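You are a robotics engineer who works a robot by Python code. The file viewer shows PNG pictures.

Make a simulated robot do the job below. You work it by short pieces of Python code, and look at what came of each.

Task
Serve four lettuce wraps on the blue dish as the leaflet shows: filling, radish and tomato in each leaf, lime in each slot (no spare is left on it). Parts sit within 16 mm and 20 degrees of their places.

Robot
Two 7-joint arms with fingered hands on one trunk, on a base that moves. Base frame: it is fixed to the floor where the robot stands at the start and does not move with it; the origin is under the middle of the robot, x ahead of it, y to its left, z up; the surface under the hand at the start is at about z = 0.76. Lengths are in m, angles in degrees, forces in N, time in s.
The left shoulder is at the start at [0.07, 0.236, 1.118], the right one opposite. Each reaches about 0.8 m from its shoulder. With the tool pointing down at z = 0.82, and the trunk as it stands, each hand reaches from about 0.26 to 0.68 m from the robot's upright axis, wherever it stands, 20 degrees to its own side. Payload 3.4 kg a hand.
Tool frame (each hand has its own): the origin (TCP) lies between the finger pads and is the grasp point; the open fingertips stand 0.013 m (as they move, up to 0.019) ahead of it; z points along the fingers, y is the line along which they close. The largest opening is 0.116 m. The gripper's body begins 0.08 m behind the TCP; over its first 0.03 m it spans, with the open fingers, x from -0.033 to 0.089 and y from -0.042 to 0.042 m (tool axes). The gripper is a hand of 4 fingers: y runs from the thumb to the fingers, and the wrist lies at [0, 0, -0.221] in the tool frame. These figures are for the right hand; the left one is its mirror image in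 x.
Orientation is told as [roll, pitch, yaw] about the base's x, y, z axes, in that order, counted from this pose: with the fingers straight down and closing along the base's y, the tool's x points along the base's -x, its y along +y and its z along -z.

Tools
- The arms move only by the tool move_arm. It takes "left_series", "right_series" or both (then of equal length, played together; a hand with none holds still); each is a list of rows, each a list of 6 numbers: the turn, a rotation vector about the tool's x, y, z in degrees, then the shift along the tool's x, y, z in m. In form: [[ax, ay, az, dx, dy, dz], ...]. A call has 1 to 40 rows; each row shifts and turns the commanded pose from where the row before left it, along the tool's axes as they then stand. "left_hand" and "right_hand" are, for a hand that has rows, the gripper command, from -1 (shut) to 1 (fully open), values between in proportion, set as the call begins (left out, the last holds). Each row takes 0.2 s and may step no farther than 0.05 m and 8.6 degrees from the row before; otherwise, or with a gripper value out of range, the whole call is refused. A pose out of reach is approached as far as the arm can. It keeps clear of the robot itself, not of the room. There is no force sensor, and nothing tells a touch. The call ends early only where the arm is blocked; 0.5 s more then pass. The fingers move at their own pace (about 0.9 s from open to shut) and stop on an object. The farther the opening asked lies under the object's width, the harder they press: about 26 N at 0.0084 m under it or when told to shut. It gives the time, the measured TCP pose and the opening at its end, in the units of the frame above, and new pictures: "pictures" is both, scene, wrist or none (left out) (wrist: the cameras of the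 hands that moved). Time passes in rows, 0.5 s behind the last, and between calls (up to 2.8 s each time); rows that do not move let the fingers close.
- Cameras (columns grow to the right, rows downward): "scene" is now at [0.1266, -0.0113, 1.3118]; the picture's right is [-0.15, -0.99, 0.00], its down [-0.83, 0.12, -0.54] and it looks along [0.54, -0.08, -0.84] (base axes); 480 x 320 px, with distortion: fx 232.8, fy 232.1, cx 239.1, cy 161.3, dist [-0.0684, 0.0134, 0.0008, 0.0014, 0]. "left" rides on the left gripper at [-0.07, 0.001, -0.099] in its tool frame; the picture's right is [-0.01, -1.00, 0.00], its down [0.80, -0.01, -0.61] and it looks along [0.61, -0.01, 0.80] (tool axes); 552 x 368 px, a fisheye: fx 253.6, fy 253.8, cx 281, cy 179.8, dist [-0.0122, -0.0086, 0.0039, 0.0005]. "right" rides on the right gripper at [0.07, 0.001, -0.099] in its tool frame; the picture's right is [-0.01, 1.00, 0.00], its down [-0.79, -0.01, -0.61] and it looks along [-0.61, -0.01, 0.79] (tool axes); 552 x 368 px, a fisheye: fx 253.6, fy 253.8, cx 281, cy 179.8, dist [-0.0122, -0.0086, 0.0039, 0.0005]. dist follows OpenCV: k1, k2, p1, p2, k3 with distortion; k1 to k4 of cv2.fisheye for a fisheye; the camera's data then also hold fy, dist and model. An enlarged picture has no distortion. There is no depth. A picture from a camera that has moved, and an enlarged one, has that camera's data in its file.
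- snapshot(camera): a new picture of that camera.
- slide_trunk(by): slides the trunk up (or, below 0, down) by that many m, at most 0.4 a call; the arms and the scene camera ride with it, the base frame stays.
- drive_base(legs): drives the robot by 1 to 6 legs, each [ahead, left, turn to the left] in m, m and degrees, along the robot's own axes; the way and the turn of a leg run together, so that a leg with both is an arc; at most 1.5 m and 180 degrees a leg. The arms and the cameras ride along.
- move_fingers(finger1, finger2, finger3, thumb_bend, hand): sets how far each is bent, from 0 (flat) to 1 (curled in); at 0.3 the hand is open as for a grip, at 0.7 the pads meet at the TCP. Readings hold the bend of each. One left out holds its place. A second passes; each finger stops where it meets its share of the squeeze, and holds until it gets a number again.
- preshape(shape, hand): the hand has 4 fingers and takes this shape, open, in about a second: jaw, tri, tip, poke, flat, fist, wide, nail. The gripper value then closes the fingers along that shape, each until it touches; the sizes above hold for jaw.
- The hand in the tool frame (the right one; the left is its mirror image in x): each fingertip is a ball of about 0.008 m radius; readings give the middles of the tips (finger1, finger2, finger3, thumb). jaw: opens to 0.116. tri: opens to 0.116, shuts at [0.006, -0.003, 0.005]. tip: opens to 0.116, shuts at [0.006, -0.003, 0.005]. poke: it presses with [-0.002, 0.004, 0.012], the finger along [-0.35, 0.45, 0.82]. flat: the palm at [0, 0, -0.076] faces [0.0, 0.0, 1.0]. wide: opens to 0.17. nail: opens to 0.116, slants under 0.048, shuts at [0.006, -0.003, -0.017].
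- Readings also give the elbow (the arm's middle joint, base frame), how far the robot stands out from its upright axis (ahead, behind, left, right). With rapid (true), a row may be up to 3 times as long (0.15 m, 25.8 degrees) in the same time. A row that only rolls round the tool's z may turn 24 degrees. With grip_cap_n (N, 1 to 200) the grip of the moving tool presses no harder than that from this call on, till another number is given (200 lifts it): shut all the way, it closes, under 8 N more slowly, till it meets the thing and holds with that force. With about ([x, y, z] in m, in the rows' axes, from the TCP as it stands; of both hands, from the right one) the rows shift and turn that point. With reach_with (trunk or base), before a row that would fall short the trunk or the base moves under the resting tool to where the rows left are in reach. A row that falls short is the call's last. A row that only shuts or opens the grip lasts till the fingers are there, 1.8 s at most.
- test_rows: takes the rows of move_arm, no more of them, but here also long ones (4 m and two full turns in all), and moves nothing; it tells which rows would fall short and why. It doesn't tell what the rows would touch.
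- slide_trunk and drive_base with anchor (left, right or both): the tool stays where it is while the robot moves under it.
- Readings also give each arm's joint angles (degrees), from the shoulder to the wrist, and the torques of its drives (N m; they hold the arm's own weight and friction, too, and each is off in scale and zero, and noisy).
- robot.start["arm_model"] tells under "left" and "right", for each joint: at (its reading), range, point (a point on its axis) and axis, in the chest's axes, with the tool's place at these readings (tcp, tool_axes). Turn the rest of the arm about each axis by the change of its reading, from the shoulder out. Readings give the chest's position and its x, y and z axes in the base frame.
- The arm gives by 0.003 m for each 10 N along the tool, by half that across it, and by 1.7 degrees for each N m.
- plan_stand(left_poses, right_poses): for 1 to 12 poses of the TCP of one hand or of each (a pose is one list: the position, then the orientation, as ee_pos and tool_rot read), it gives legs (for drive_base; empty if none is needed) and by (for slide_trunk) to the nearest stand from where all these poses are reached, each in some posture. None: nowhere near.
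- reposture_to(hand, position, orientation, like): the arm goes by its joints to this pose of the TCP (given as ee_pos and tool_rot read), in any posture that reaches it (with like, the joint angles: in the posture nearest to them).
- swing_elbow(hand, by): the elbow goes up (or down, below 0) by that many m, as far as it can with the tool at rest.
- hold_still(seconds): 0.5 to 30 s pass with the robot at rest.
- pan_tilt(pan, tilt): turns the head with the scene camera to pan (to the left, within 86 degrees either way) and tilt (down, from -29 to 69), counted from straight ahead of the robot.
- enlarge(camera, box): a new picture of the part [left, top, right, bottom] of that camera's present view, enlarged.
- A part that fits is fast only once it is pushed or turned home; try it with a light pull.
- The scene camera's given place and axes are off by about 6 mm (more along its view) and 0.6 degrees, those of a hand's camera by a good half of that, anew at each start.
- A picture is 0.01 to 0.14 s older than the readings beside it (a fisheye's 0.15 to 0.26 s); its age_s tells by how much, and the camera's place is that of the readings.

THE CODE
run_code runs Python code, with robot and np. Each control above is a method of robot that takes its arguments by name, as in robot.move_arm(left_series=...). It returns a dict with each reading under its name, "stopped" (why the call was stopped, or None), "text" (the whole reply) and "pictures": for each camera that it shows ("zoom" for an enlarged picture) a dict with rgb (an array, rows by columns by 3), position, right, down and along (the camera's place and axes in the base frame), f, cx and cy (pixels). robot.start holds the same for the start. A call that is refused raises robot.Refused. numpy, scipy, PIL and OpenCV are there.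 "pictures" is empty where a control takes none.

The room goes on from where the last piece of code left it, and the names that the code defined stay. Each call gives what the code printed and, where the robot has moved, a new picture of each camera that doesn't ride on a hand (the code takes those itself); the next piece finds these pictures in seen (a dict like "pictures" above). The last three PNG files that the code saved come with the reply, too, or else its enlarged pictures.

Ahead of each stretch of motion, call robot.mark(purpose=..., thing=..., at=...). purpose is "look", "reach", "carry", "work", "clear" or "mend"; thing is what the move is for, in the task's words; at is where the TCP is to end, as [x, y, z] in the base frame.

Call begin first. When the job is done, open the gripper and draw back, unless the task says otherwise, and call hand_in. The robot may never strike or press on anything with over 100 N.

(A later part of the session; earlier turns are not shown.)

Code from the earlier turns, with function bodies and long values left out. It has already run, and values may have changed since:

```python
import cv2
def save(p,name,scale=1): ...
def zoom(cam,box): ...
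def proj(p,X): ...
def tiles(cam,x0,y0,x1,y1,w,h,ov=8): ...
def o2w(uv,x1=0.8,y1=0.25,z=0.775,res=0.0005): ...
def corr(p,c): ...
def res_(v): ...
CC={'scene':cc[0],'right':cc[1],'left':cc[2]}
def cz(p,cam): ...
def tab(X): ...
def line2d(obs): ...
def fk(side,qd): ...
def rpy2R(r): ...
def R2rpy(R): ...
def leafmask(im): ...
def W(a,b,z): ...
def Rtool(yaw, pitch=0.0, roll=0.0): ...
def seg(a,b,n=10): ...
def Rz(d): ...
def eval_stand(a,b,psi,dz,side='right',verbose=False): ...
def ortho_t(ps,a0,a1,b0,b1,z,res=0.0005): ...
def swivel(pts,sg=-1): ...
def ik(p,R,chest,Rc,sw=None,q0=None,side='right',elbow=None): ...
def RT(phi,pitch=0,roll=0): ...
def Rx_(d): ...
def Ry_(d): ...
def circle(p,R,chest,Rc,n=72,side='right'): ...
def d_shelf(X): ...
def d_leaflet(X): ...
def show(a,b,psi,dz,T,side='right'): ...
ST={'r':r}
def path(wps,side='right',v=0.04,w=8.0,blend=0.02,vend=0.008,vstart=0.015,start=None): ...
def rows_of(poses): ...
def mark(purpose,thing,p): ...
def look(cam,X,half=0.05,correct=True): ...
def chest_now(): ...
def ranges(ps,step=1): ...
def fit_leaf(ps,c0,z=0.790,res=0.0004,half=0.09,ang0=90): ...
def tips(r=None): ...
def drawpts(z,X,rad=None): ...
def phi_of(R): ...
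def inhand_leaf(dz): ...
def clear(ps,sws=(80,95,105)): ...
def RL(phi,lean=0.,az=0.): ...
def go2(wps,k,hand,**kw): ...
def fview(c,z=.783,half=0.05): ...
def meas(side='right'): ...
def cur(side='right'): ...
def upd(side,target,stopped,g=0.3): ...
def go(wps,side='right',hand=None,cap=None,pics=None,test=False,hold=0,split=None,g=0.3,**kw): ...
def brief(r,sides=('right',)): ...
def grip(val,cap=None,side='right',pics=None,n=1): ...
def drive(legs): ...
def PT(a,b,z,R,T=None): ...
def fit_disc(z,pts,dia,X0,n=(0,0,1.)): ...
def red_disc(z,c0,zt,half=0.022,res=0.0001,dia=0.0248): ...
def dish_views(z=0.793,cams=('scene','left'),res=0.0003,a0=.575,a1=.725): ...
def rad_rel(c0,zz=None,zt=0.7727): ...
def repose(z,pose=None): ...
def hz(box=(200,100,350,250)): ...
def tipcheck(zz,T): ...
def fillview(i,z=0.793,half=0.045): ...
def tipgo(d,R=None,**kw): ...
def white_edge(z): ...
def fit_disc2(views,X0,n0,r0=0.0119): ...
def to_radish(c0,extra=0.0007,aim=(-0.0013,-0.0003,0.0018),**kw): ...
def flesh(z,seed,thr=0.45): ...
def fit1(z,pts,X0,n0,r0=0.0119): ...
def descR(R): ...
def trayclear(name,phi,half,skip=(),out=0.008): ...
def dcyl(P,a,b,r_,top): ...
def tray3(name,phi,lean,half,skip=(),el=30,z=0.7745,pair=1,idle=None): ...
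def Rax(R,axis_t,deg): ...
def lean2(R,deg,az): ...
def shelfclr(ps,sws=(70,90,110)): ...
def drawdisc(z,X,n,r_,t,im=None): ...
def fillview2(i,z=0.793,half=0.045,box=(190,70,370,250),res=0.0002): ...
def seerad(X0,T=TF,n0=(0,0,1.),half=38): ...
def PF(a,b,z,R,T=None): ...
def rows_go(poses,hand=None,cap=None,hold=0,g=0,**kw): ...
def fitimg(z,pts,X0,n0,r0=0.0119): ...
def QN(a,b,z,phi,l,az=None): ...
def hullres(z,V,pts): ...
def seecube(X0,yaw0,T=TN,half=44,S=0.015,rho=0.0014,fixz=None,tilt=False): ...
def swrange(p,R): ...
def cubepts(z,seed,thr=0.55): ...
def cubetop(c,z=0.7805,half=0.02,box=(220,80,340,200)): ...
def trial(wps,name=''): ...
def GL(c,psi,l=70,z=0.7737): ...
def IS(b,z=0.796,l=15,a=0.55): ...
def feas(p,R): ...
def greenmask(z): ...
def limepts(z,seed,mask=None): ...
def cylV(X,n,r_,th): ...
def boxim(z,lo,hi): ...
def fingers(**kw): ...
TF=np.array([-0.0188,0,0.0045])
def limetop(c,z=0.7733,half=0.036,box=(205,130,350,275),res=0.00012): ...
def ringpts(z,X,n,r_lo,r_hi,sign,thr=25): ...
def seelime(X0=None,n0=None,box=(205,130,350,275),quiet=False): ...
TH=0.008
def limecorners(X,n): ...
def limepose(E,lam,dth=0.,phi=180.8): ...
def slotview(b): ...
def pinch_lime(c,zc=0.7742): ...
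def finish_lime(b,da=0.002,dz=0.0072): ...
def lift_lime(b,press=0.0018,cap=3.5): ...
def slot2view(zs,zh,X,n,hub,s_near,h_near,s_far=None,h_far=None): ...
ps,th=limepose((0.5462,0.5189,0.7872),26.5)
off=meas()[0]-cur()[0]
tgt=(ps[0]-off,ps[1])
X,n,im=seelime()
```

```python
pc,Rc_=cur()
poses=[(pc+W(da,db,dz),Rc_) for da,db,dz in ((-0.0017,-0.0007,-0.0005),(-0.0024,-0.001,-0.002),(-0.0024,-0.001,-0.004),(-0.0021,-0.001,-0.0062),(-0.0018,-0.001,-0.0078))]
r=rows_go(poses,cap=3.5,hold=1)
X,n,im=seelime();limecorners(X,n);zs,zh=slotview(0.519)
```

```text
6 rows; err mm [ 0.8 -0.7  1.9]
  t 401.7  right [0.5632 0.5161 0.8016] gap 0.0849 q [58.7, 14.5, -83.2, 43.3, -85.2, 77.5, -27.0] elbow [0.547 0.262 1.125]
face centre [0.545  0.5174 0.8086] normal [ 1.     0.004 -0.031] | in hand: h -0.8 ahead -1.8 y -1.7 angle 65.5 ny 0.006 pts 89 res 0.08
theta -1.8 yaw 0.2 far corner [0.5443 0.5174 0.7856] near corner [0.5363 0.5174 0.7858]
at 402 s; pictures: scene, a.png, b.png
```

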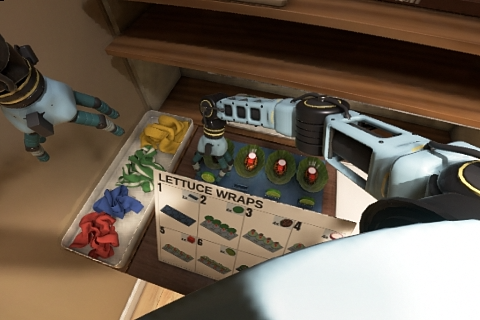

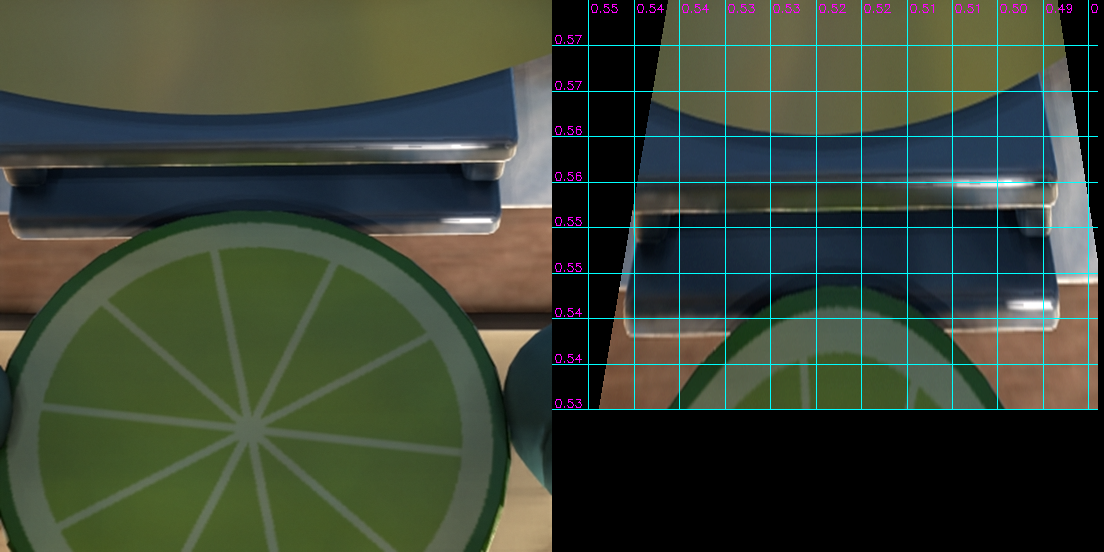

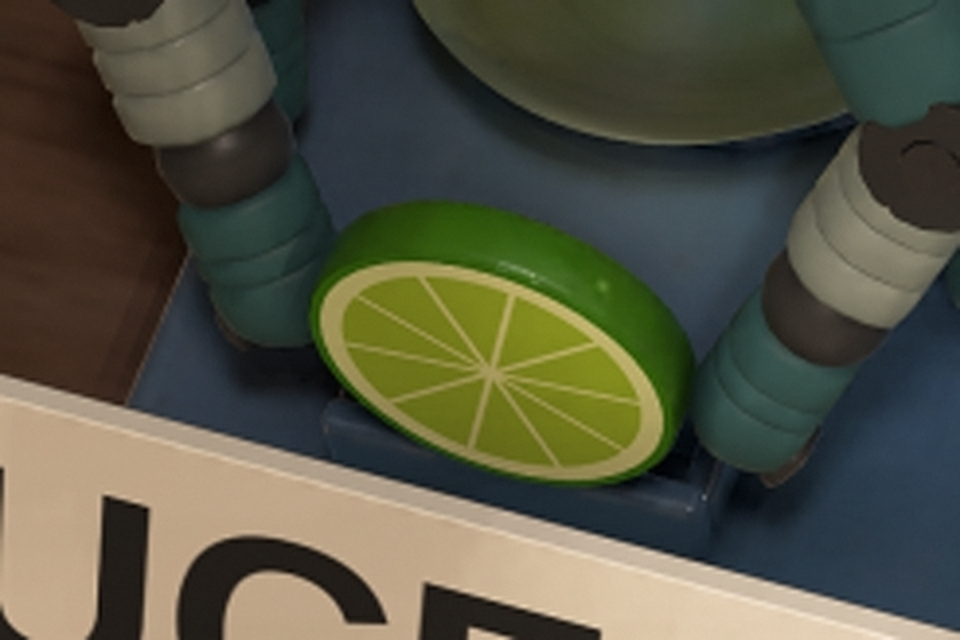

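```python
pc,Rc_=cur();p,R=meas();print(tab(p-pc))
mark('mend','lime',p+W(0.006,0.001,0.002))
poses=[(p+W(da,db,dz),Rc_) for da,db,dz in ((0.0,0.0006,0.001),(0.0015,0.001,0.0022),(0.004,0.001,0.0022),(0.0056,0.001,0.002))]
r=rows_go(poses,cap=3.5,hold=1)
X,n,im=seelime();limecorners(X,n);zs,zh=slotview(0.519)
```

```text
[ 0.0008 -0.0007  0.0019]
5 rows; err mm [1.7 0.7 0.3]
  t 402.9  right [0.5705 0.5178 0.8039] gap 0.0849 q [59.3, 14.1, -83.0, 41.8, -85.0, 78.2, -28.0] elbow [0.549 0.261 1.128]
face centre [0.5524 0.5188 0.8121] normal [1.    0.002 0.005] | in hand: h -1.0 ahead -3.0 y -1.4 angle 63.4 ny 0.009 pts 90 res 0.04
theta 0.3 yaw 0.1 far corner [0.5526 0.5188 0.7891] near corner [0.5446 0.5188 0.789 ]
at 403 s; pictures: scene, a.png, b.png
```

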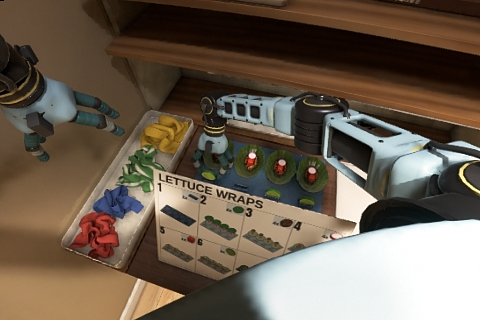

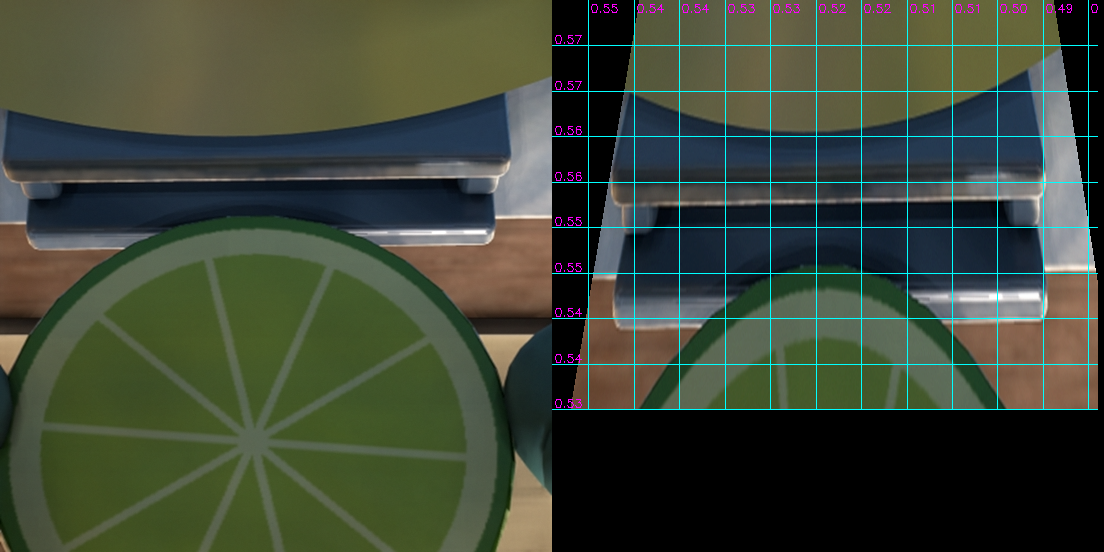

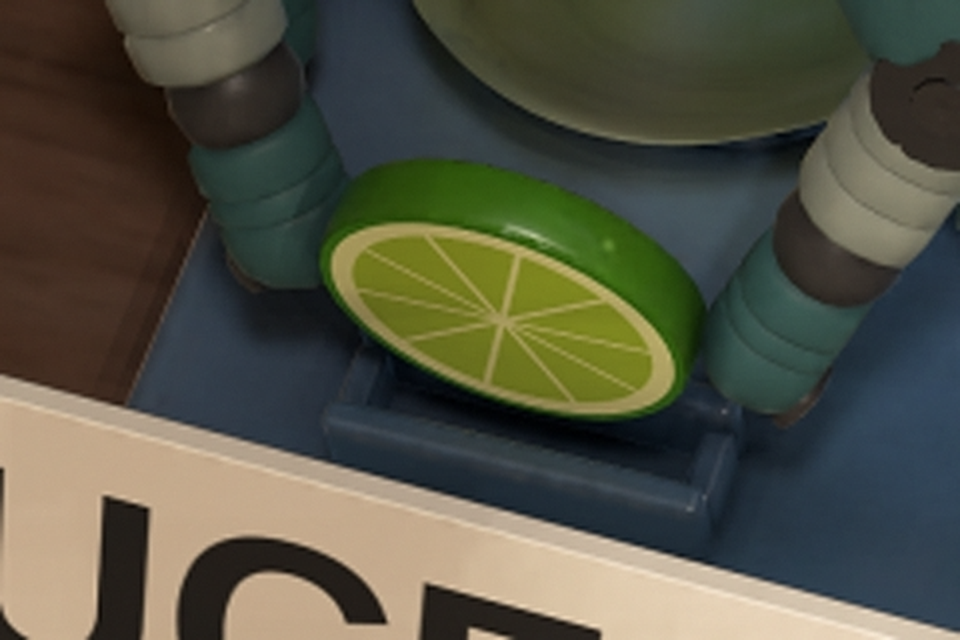

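```python
def footprint(zs,zh,X,n,hub,zt=0.7856,da=0.):
    F,N=limecorners(X,n);duv=np.array(hub)/2-proj(zs,X-TH*n);print('duv',duv)
    ims=[]
    for z_,off,sc in ((zs,duv,2),(zh,0,2)):
        im=cv2.resize(z_['rgb'],None,fx=sc,fy=sc,interpolation=cv2.INTER_CUBIC).copy()
        for P in (F,N):
            t=tab(P);pts=np.array([W(t[0]+da-0.0145*s,t[1]+s,zt) for s in np.linspace(-0.024,0.024,25)])
            for u in (proj(z_,pts)+off)*sc: cv2.circle(im,(int(u[0]),int(u[1])),1,(255,0,0),-1)
        ims.append(im)
    save({'rgb':ims[0]},'b.png');save({'rgb':ims[1]},'a.png')
footprint(zs,zh,X,n,(503,321))
```

```text
theta 0.3 yaw 0.1 far corner [0.5526 0.5188 0.7891] near corner [0.5446 0.5188 0.789 ]
duv [22.4035 12.5071]
at 403 s; pictures: b.png, a.png
```

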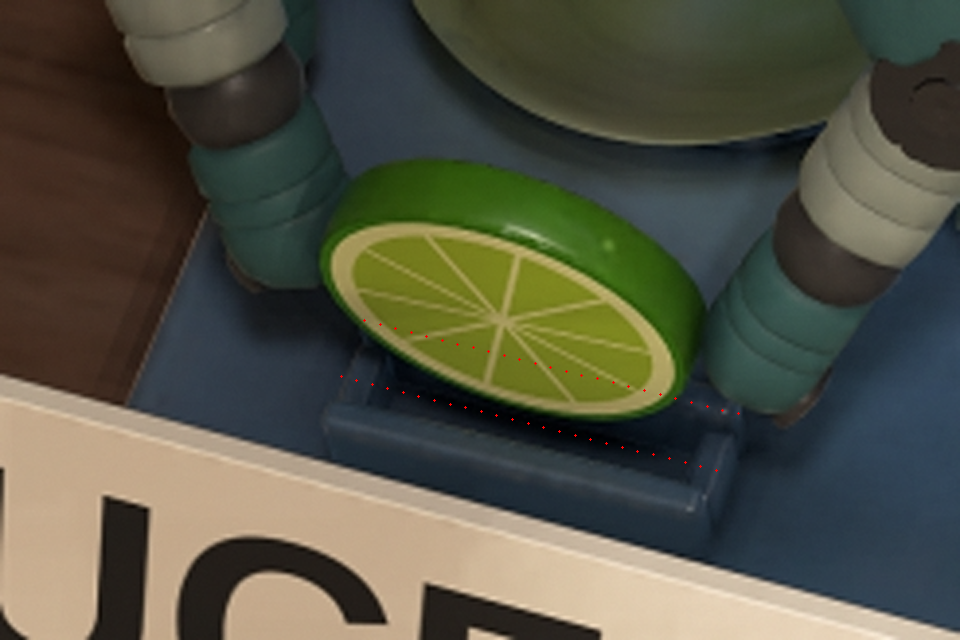

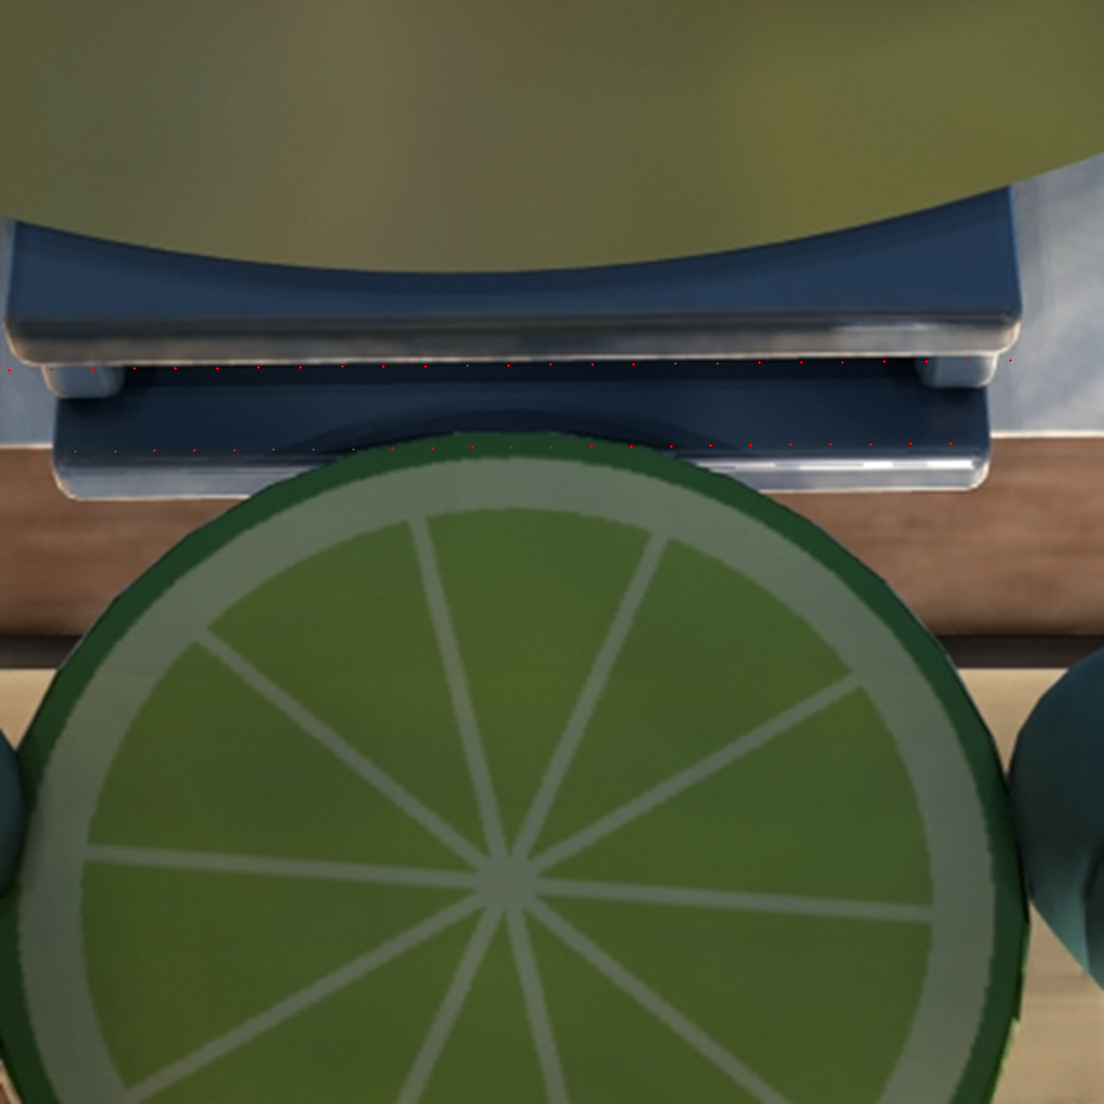

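```python
pc,Rc_=cur()
poses=[(pc+W(da,db,dz),Rc_) for da,db,dz in ((-0.0004,0.0,-0.0015),(-0.0006,0.0,-0.0035))]
r=rows_go(poses,cap=3.5,hold=1)
X,n,im=seelime();zs,zh=slotview(0.519)
save(zs,'c.png',2);limecorners(X,n)
```

```text
3 rows; err mm [0.4 2.  1.6]
  t 403.9  right [0.5686 0.5191 0.8017] gap 0.0849 q [59.1, 13.2, -83.0, 40.2, -84.9, 78.0, -28.6] elbow [0.545 0.269 1.13 ]
face centre [0.5505 0.5202 0.8098] normal [ 1.    -0.     0.011] | in hand: h -1.0 ahead -3.0 y -1.4 angle 63.0 ny 0.010 pts 90 res 0.06
theta 0.7 yaw -0.0 far corner [0.5507 0.5202 0.7868] near corner [0.5427 0.5202 0.7868]
at 404 s; pictures: scene, a.png, b.png, c.png
```

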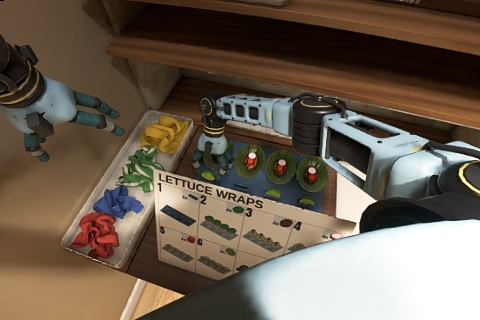

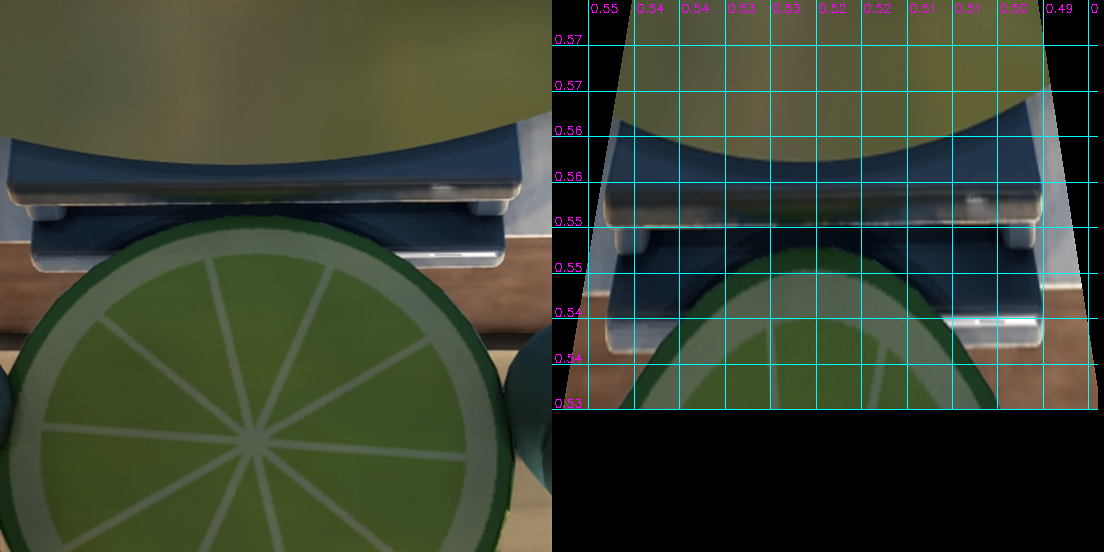

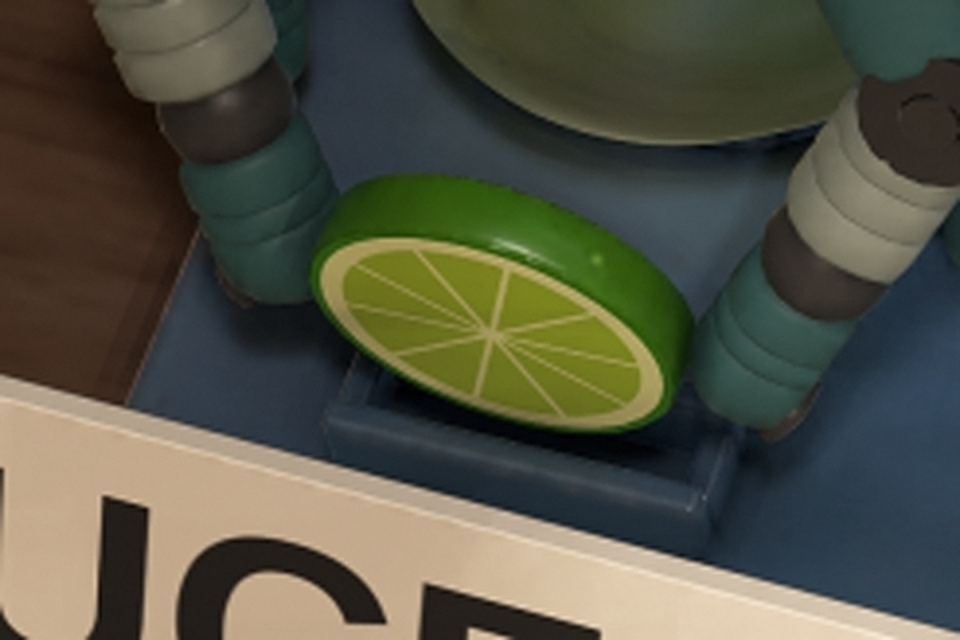

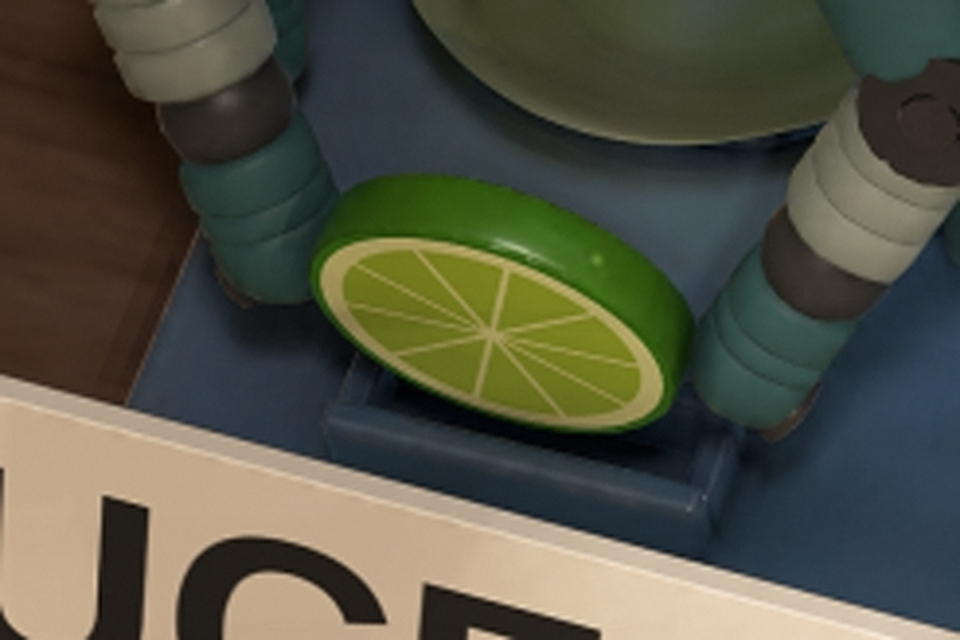

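```python
footprint(zs,zh,X,n,(490,334),zt=0.7852)
```

```text
theta 0.7 yaw -0.0 far corner [0.5507 0.5202 0.7868] near corner [0.5427 0.5202 0.7868]
duv [23.2264  8.6754]
at 404 s; pictures: b.png, a.png
```

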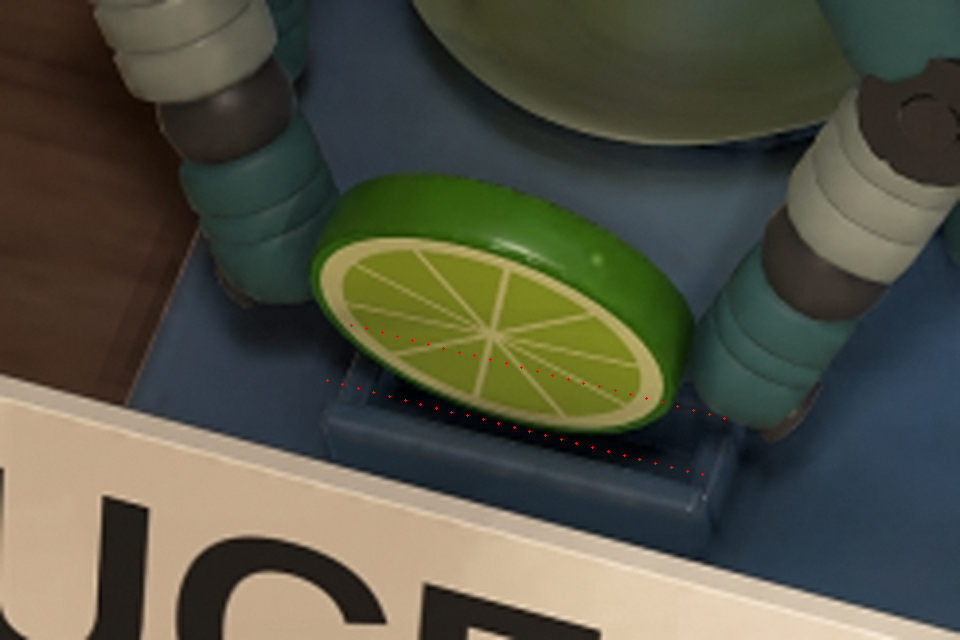

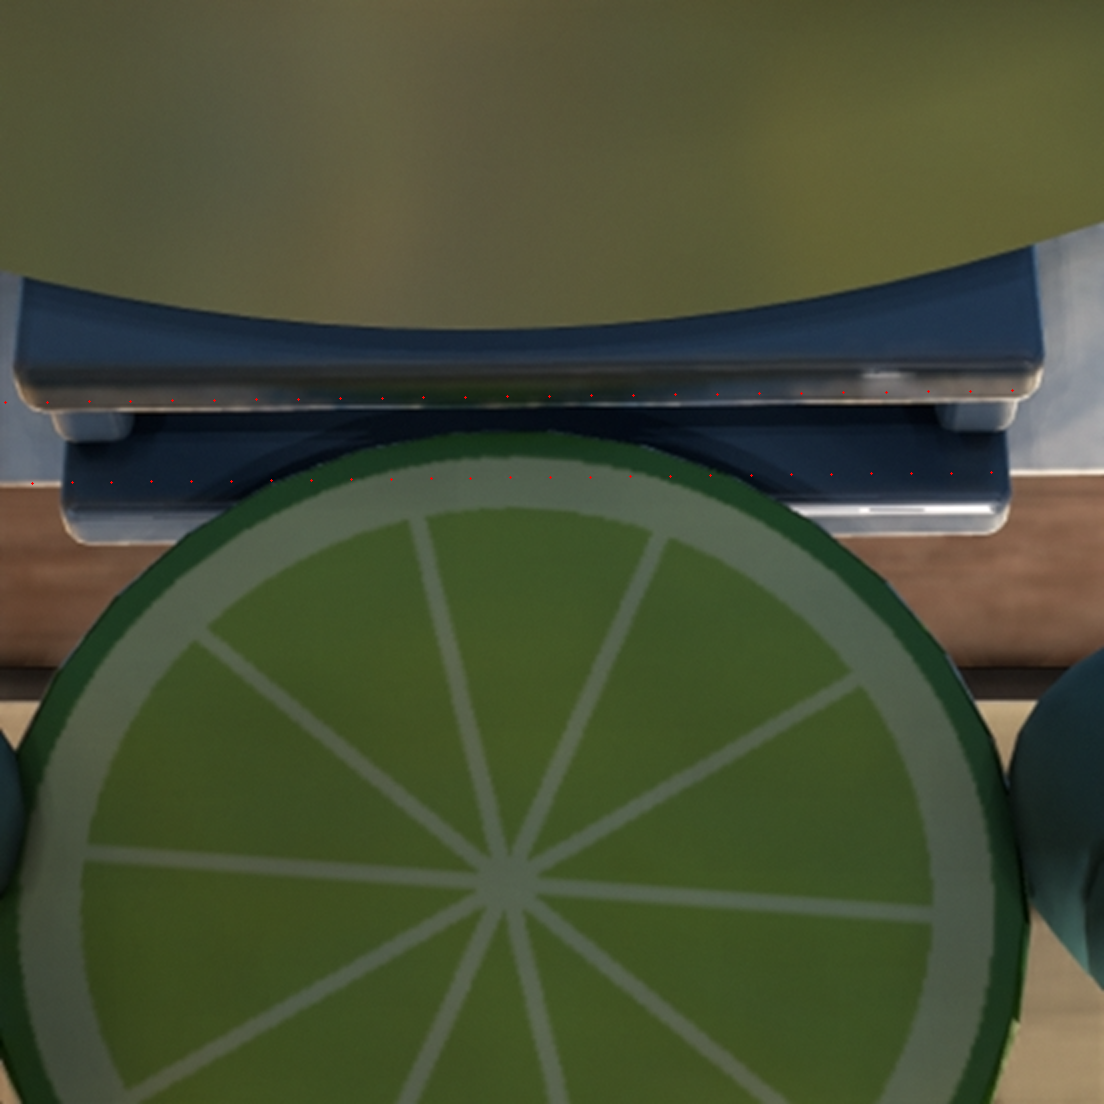

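```python
pc,Rc_=cur();mark('carry','lime',pc+[0,0,-0.016])
poses=[(pc+W(da,db,dz),Rc_) for da,db,dz in ((-0.0011,-0.0005,-0.0003),(-0.0011,-0.0006,-0.002),(-0.0011,-0.0006,-0.004))]
r=rows_go(poses,cap=3.5,hold=1)
X,n,im=seelime();zs,zh=slotview(0.519);limecorners(X,n)
```

```text
4 rows; err mm [ 2.6 -0.7  1.1]
  t 404.9  right [0.5697 0.5158 0.7972] gap 0.0849 q [58.7, 13.1, -83.1, 39.8, -85.0, 77.7, -29.1] elbow [0.544 0.268 1.126]
face centre [0.5506 0.5157 0.8096] normal [0.994 0.011 0.107] | in hand: h -1.0 ahead -7.5 y -0.5 angle 57.6 ny -0.001 pts 90 res 0.08
theta 6.1 yaw 0.7 far corner [0.5531 0.5157 0.7867] near corner [0.5451 0.5156 0.7859]
at 405 s; pictures: scene, a.png, b.png
```

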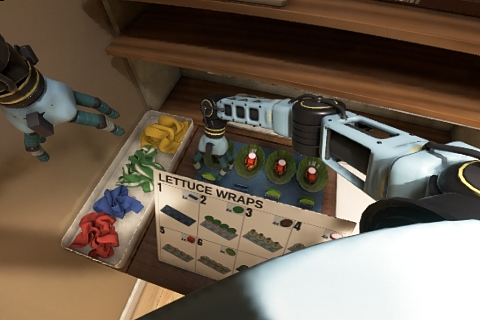

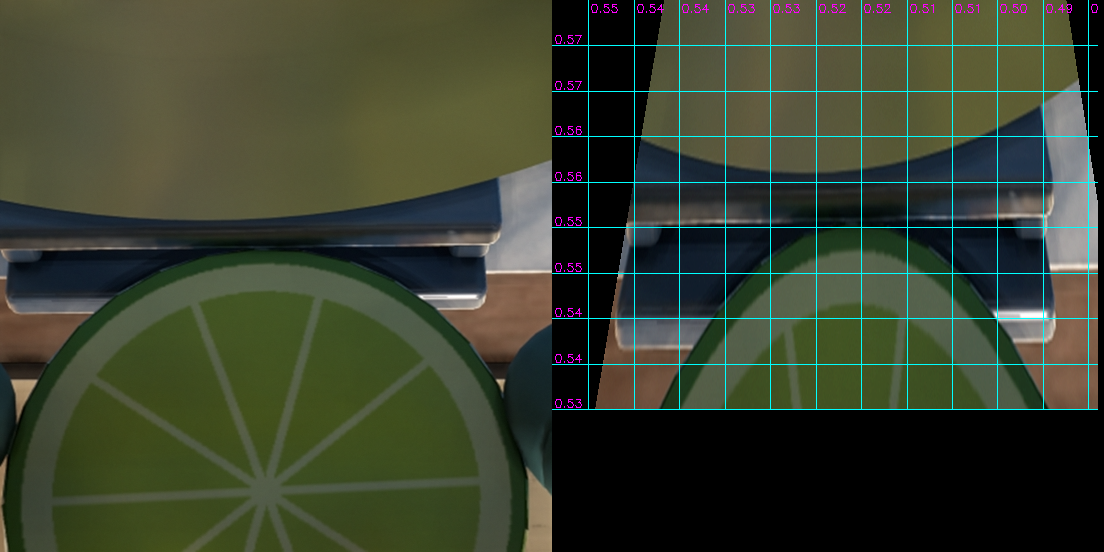

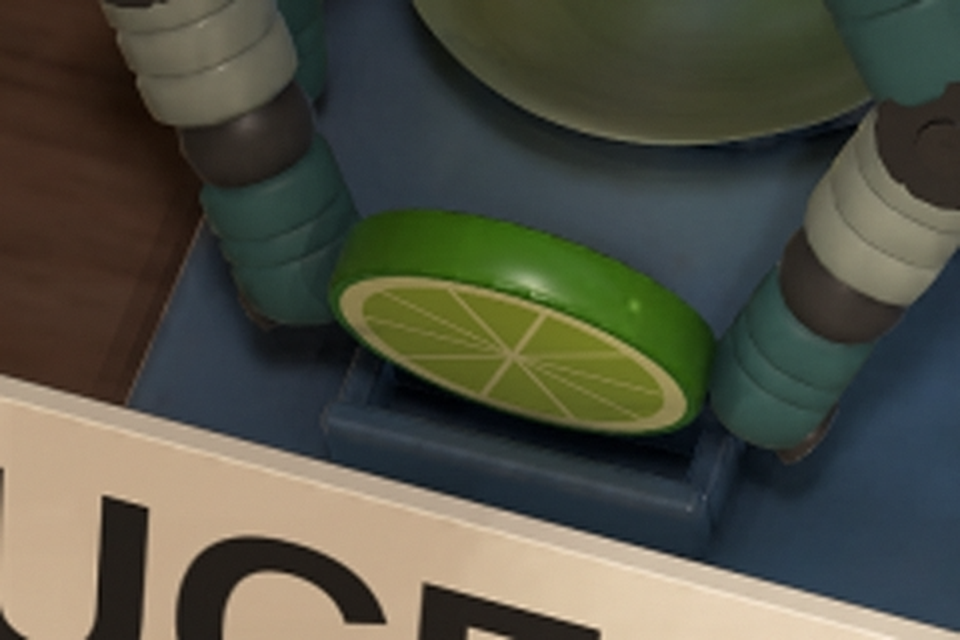

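```python
pc,Rc_=cur();mark('mend','lime',pc+W(-0.0024,0.001,-0.001))
poses=[(pc+W(da,db,dz),Rc_) for da,db,dz in ((-0.0014,0.0006,0.0003),(-0.0025,0.001,0.0),(-0.0025,0.001,-0.0008))]
r=rows_go(poses,cap=3.5,hold=1)
X,n,im=seelime();zs,zh=slotview(0.519);limecorners(X,n)
```

```text
4 rows; err mm [ 2.3 -0.   0.9]
  t 405.9  right [0.5669 0.5175 0.7962] gap 0.0849 q [58.6, 12.9, -83.2, 40.0, -85.1, 77.4, -28.8] elbow [0.542 0.27  1.124]
face centre [0.5446 0.5173 0.8082] normal [ 0.973 -0.061  0.224] | in hand: h 1.5 ahead -7.8 y 0.2 angle 50.7 ny 0.071 pts 90 res 0.06
theta 13.0 yaw -3.6 far corner [0.5497 0.5169 0.7858] near corner [0.5419 0.5174 0.784 ]
at 406 s; pictures: scene, a.png, b.png
```

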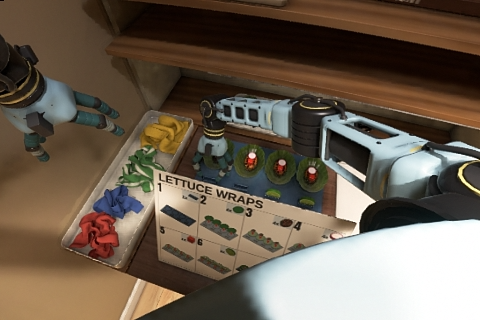

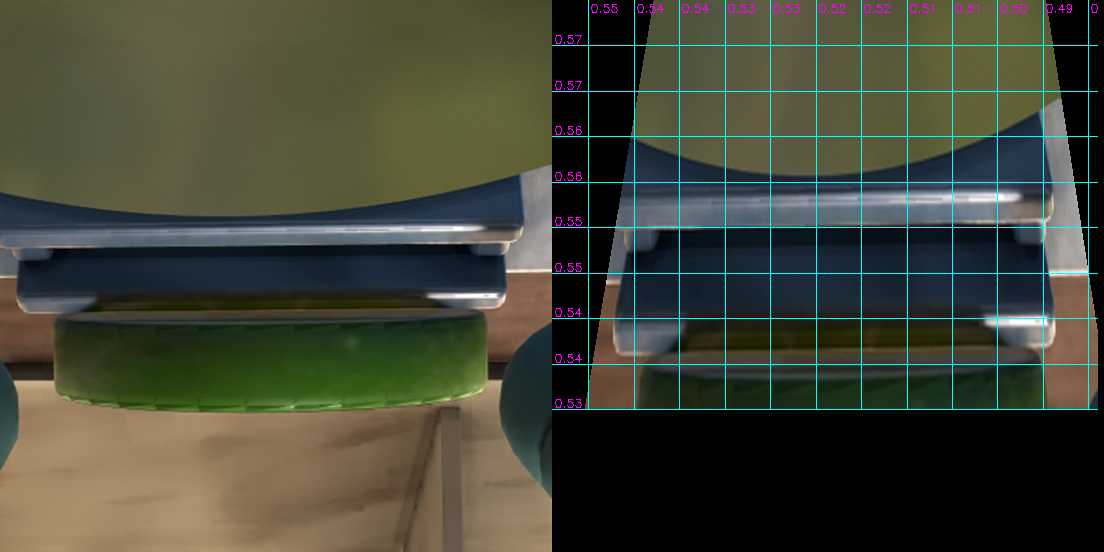

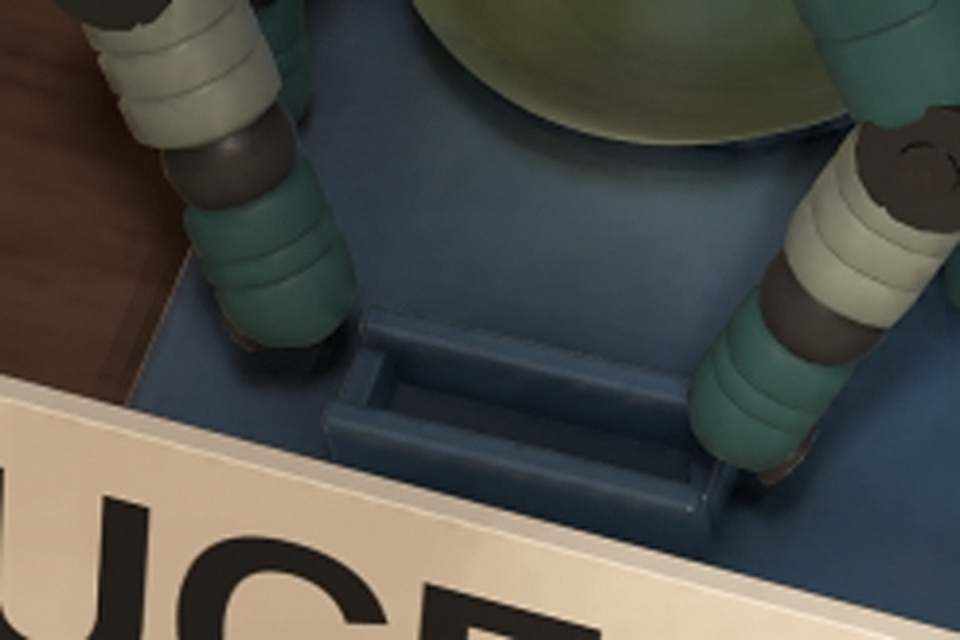

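```python
r=robot.snapshot(camera='right');pr=r['pictures']['right'];save(pr,'a.png',2)
zz=hz((190,130,370,270));save(zz,'b.png',2)
r2=robot.snapshot(camera='left');save(r2['pictures']['left'],'c.png',2)
print(r['text'][:300])
```

```text
taken
at 406 s; pictures: a.png, b.png, c.png
```

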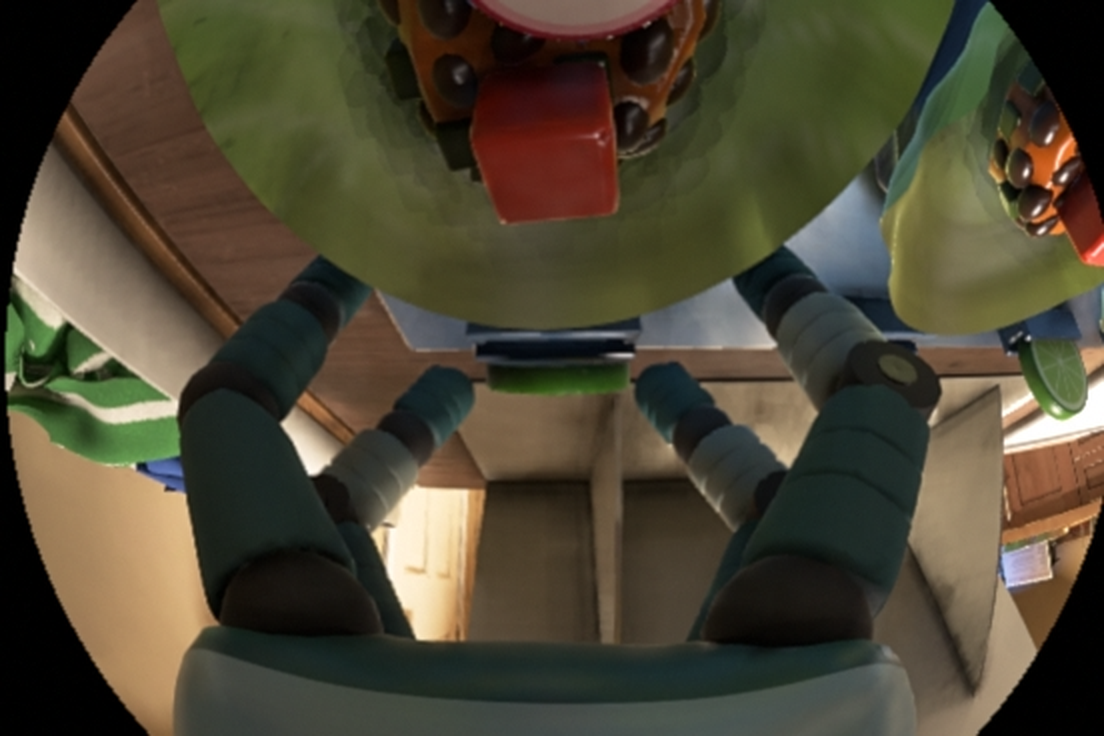

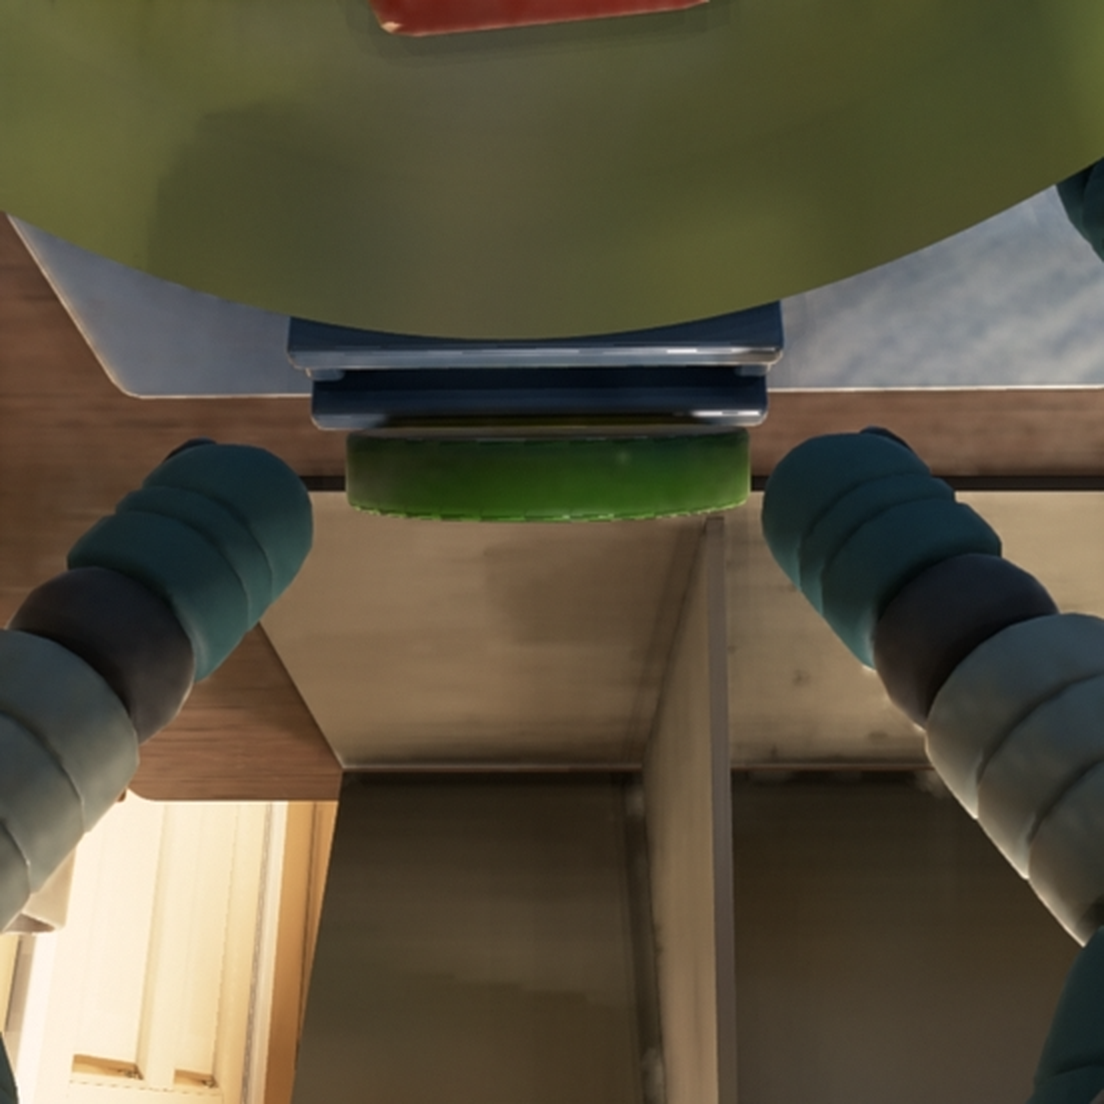

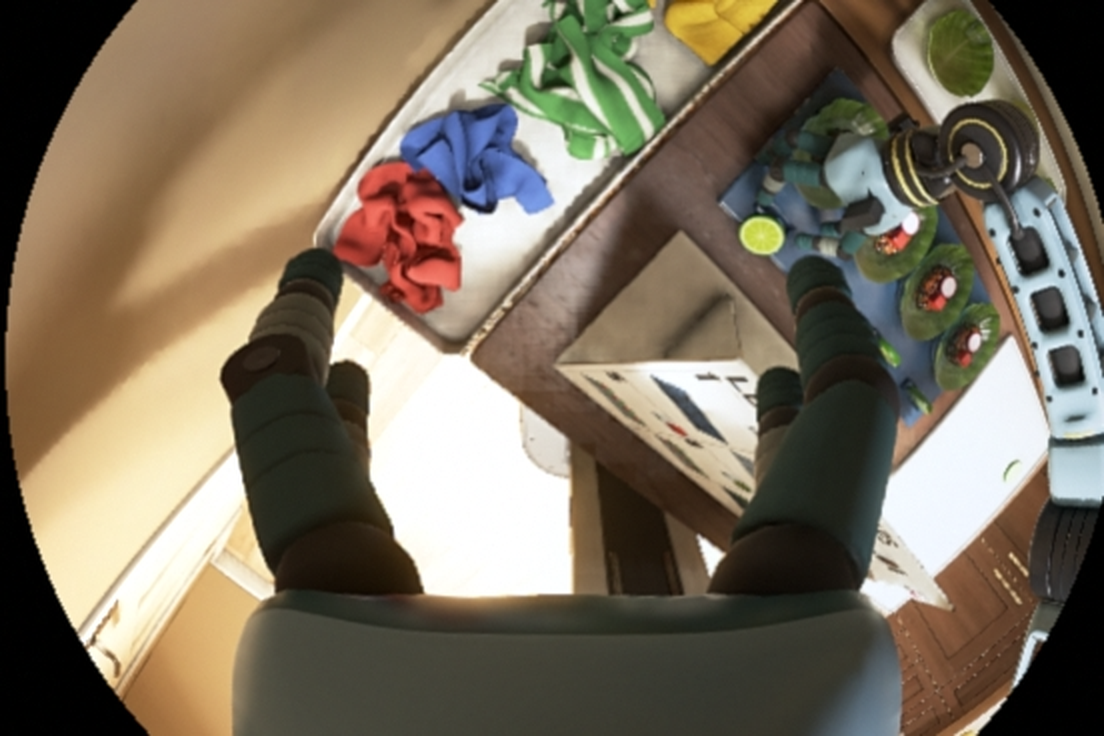

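```python
pl=r2['pictures']['left'];print({k:v for k,v in pl.items() if k!='rgb'})
zl=zoom('left',(350,88,410,148));save(zl,'a.png',2)
print({k:v for k,v in zl.items() if k!='rgb'}, CC.keys())
zr=hz((235,160,325,220));save(zr,'b.png',2)
print(tab(zl['position']),tab(zr['position']))
```

```text
{'position': array([0.5365, 0.6314, 1.25  ]), 'right': array([ 0.5342, -0.8454,  0.0032]), 'down': array([-0.7816, -0.4924,  0.383 ]), 'along': array([-0.3221, -0.2071, -0.9237]), 'f': 253.6, 'cx': 281.0, 'cy': 179.8, 'fy': 253.8, 'dist': array([-0.0122, -0.0086,  0.0039,  0.0005]), 'model': 'fisheye', 'age_s': 0.218}
{'position': array([0.5365, 0.6314, 1.25  ]), 'right': array([ 0.5342, -0.8454,  0.0032]), 'down': array([-0.7816, -0.4924,  0.383 ]), 'along': array([-0.3221, -0.2071, -0.9237]), 'f': 1779.3, 'cx': -500.3, 'cy': 764.9, 'age_s': 0.218} dict_keys(['scene', 'right', 'left'])
[0.4373 0.7038 1.25  ] [0.6743 0.5156 0.8532]
at 406 s; pictures: a.png, b.png
```

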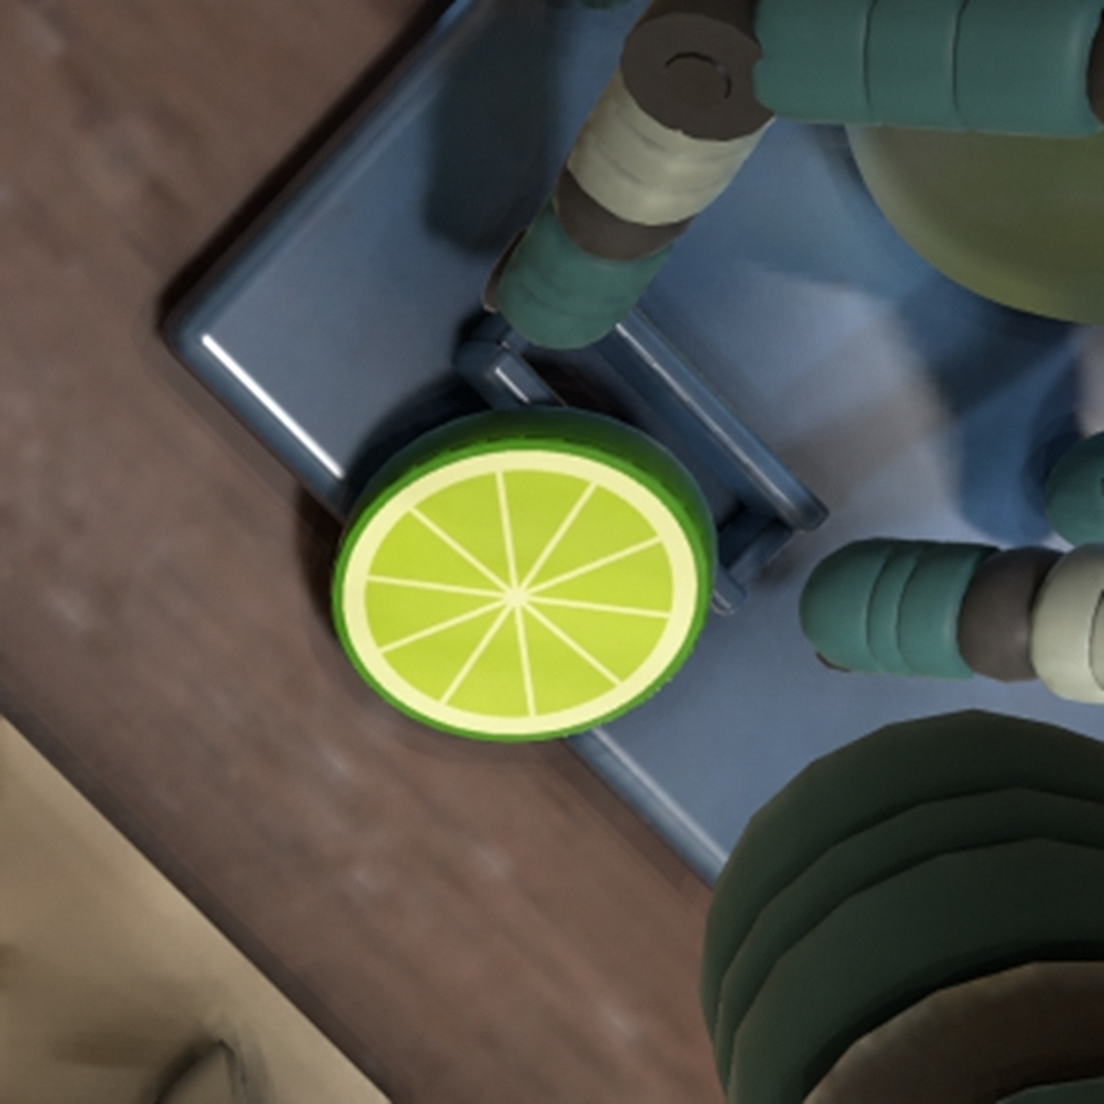

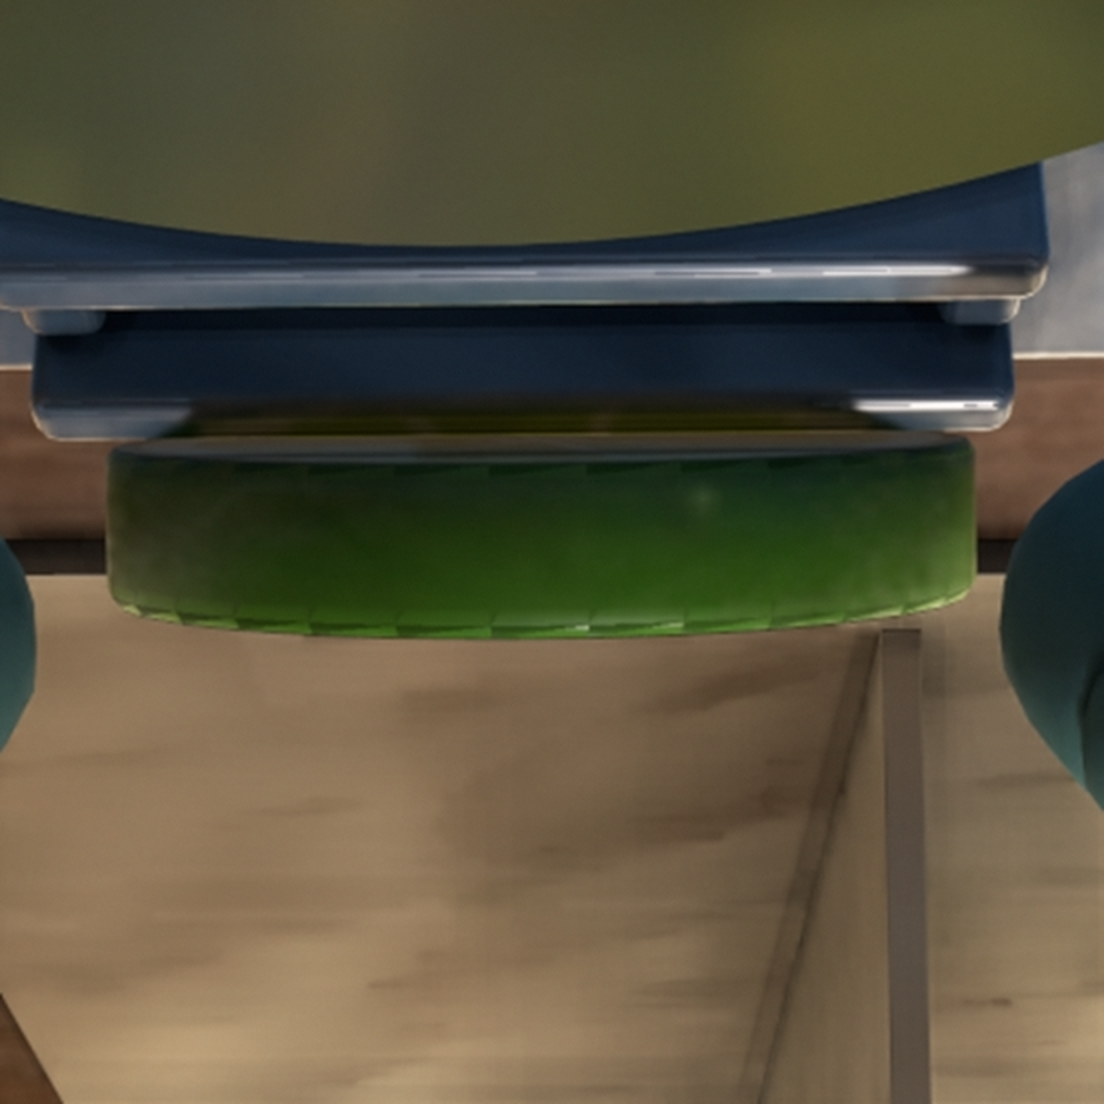

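```python
r=robot.hold_still(seconds=1.0);ST['r']=r;print(r['time_s'])
zl=zoom('left',(330,80,420,170));save(zl,'a.png',2)
zr=hz((190,130,370,270));save(zr,'b.png',2)
```

```text
407.2
at 407 s; pictures: scene, a.png, b.png
```

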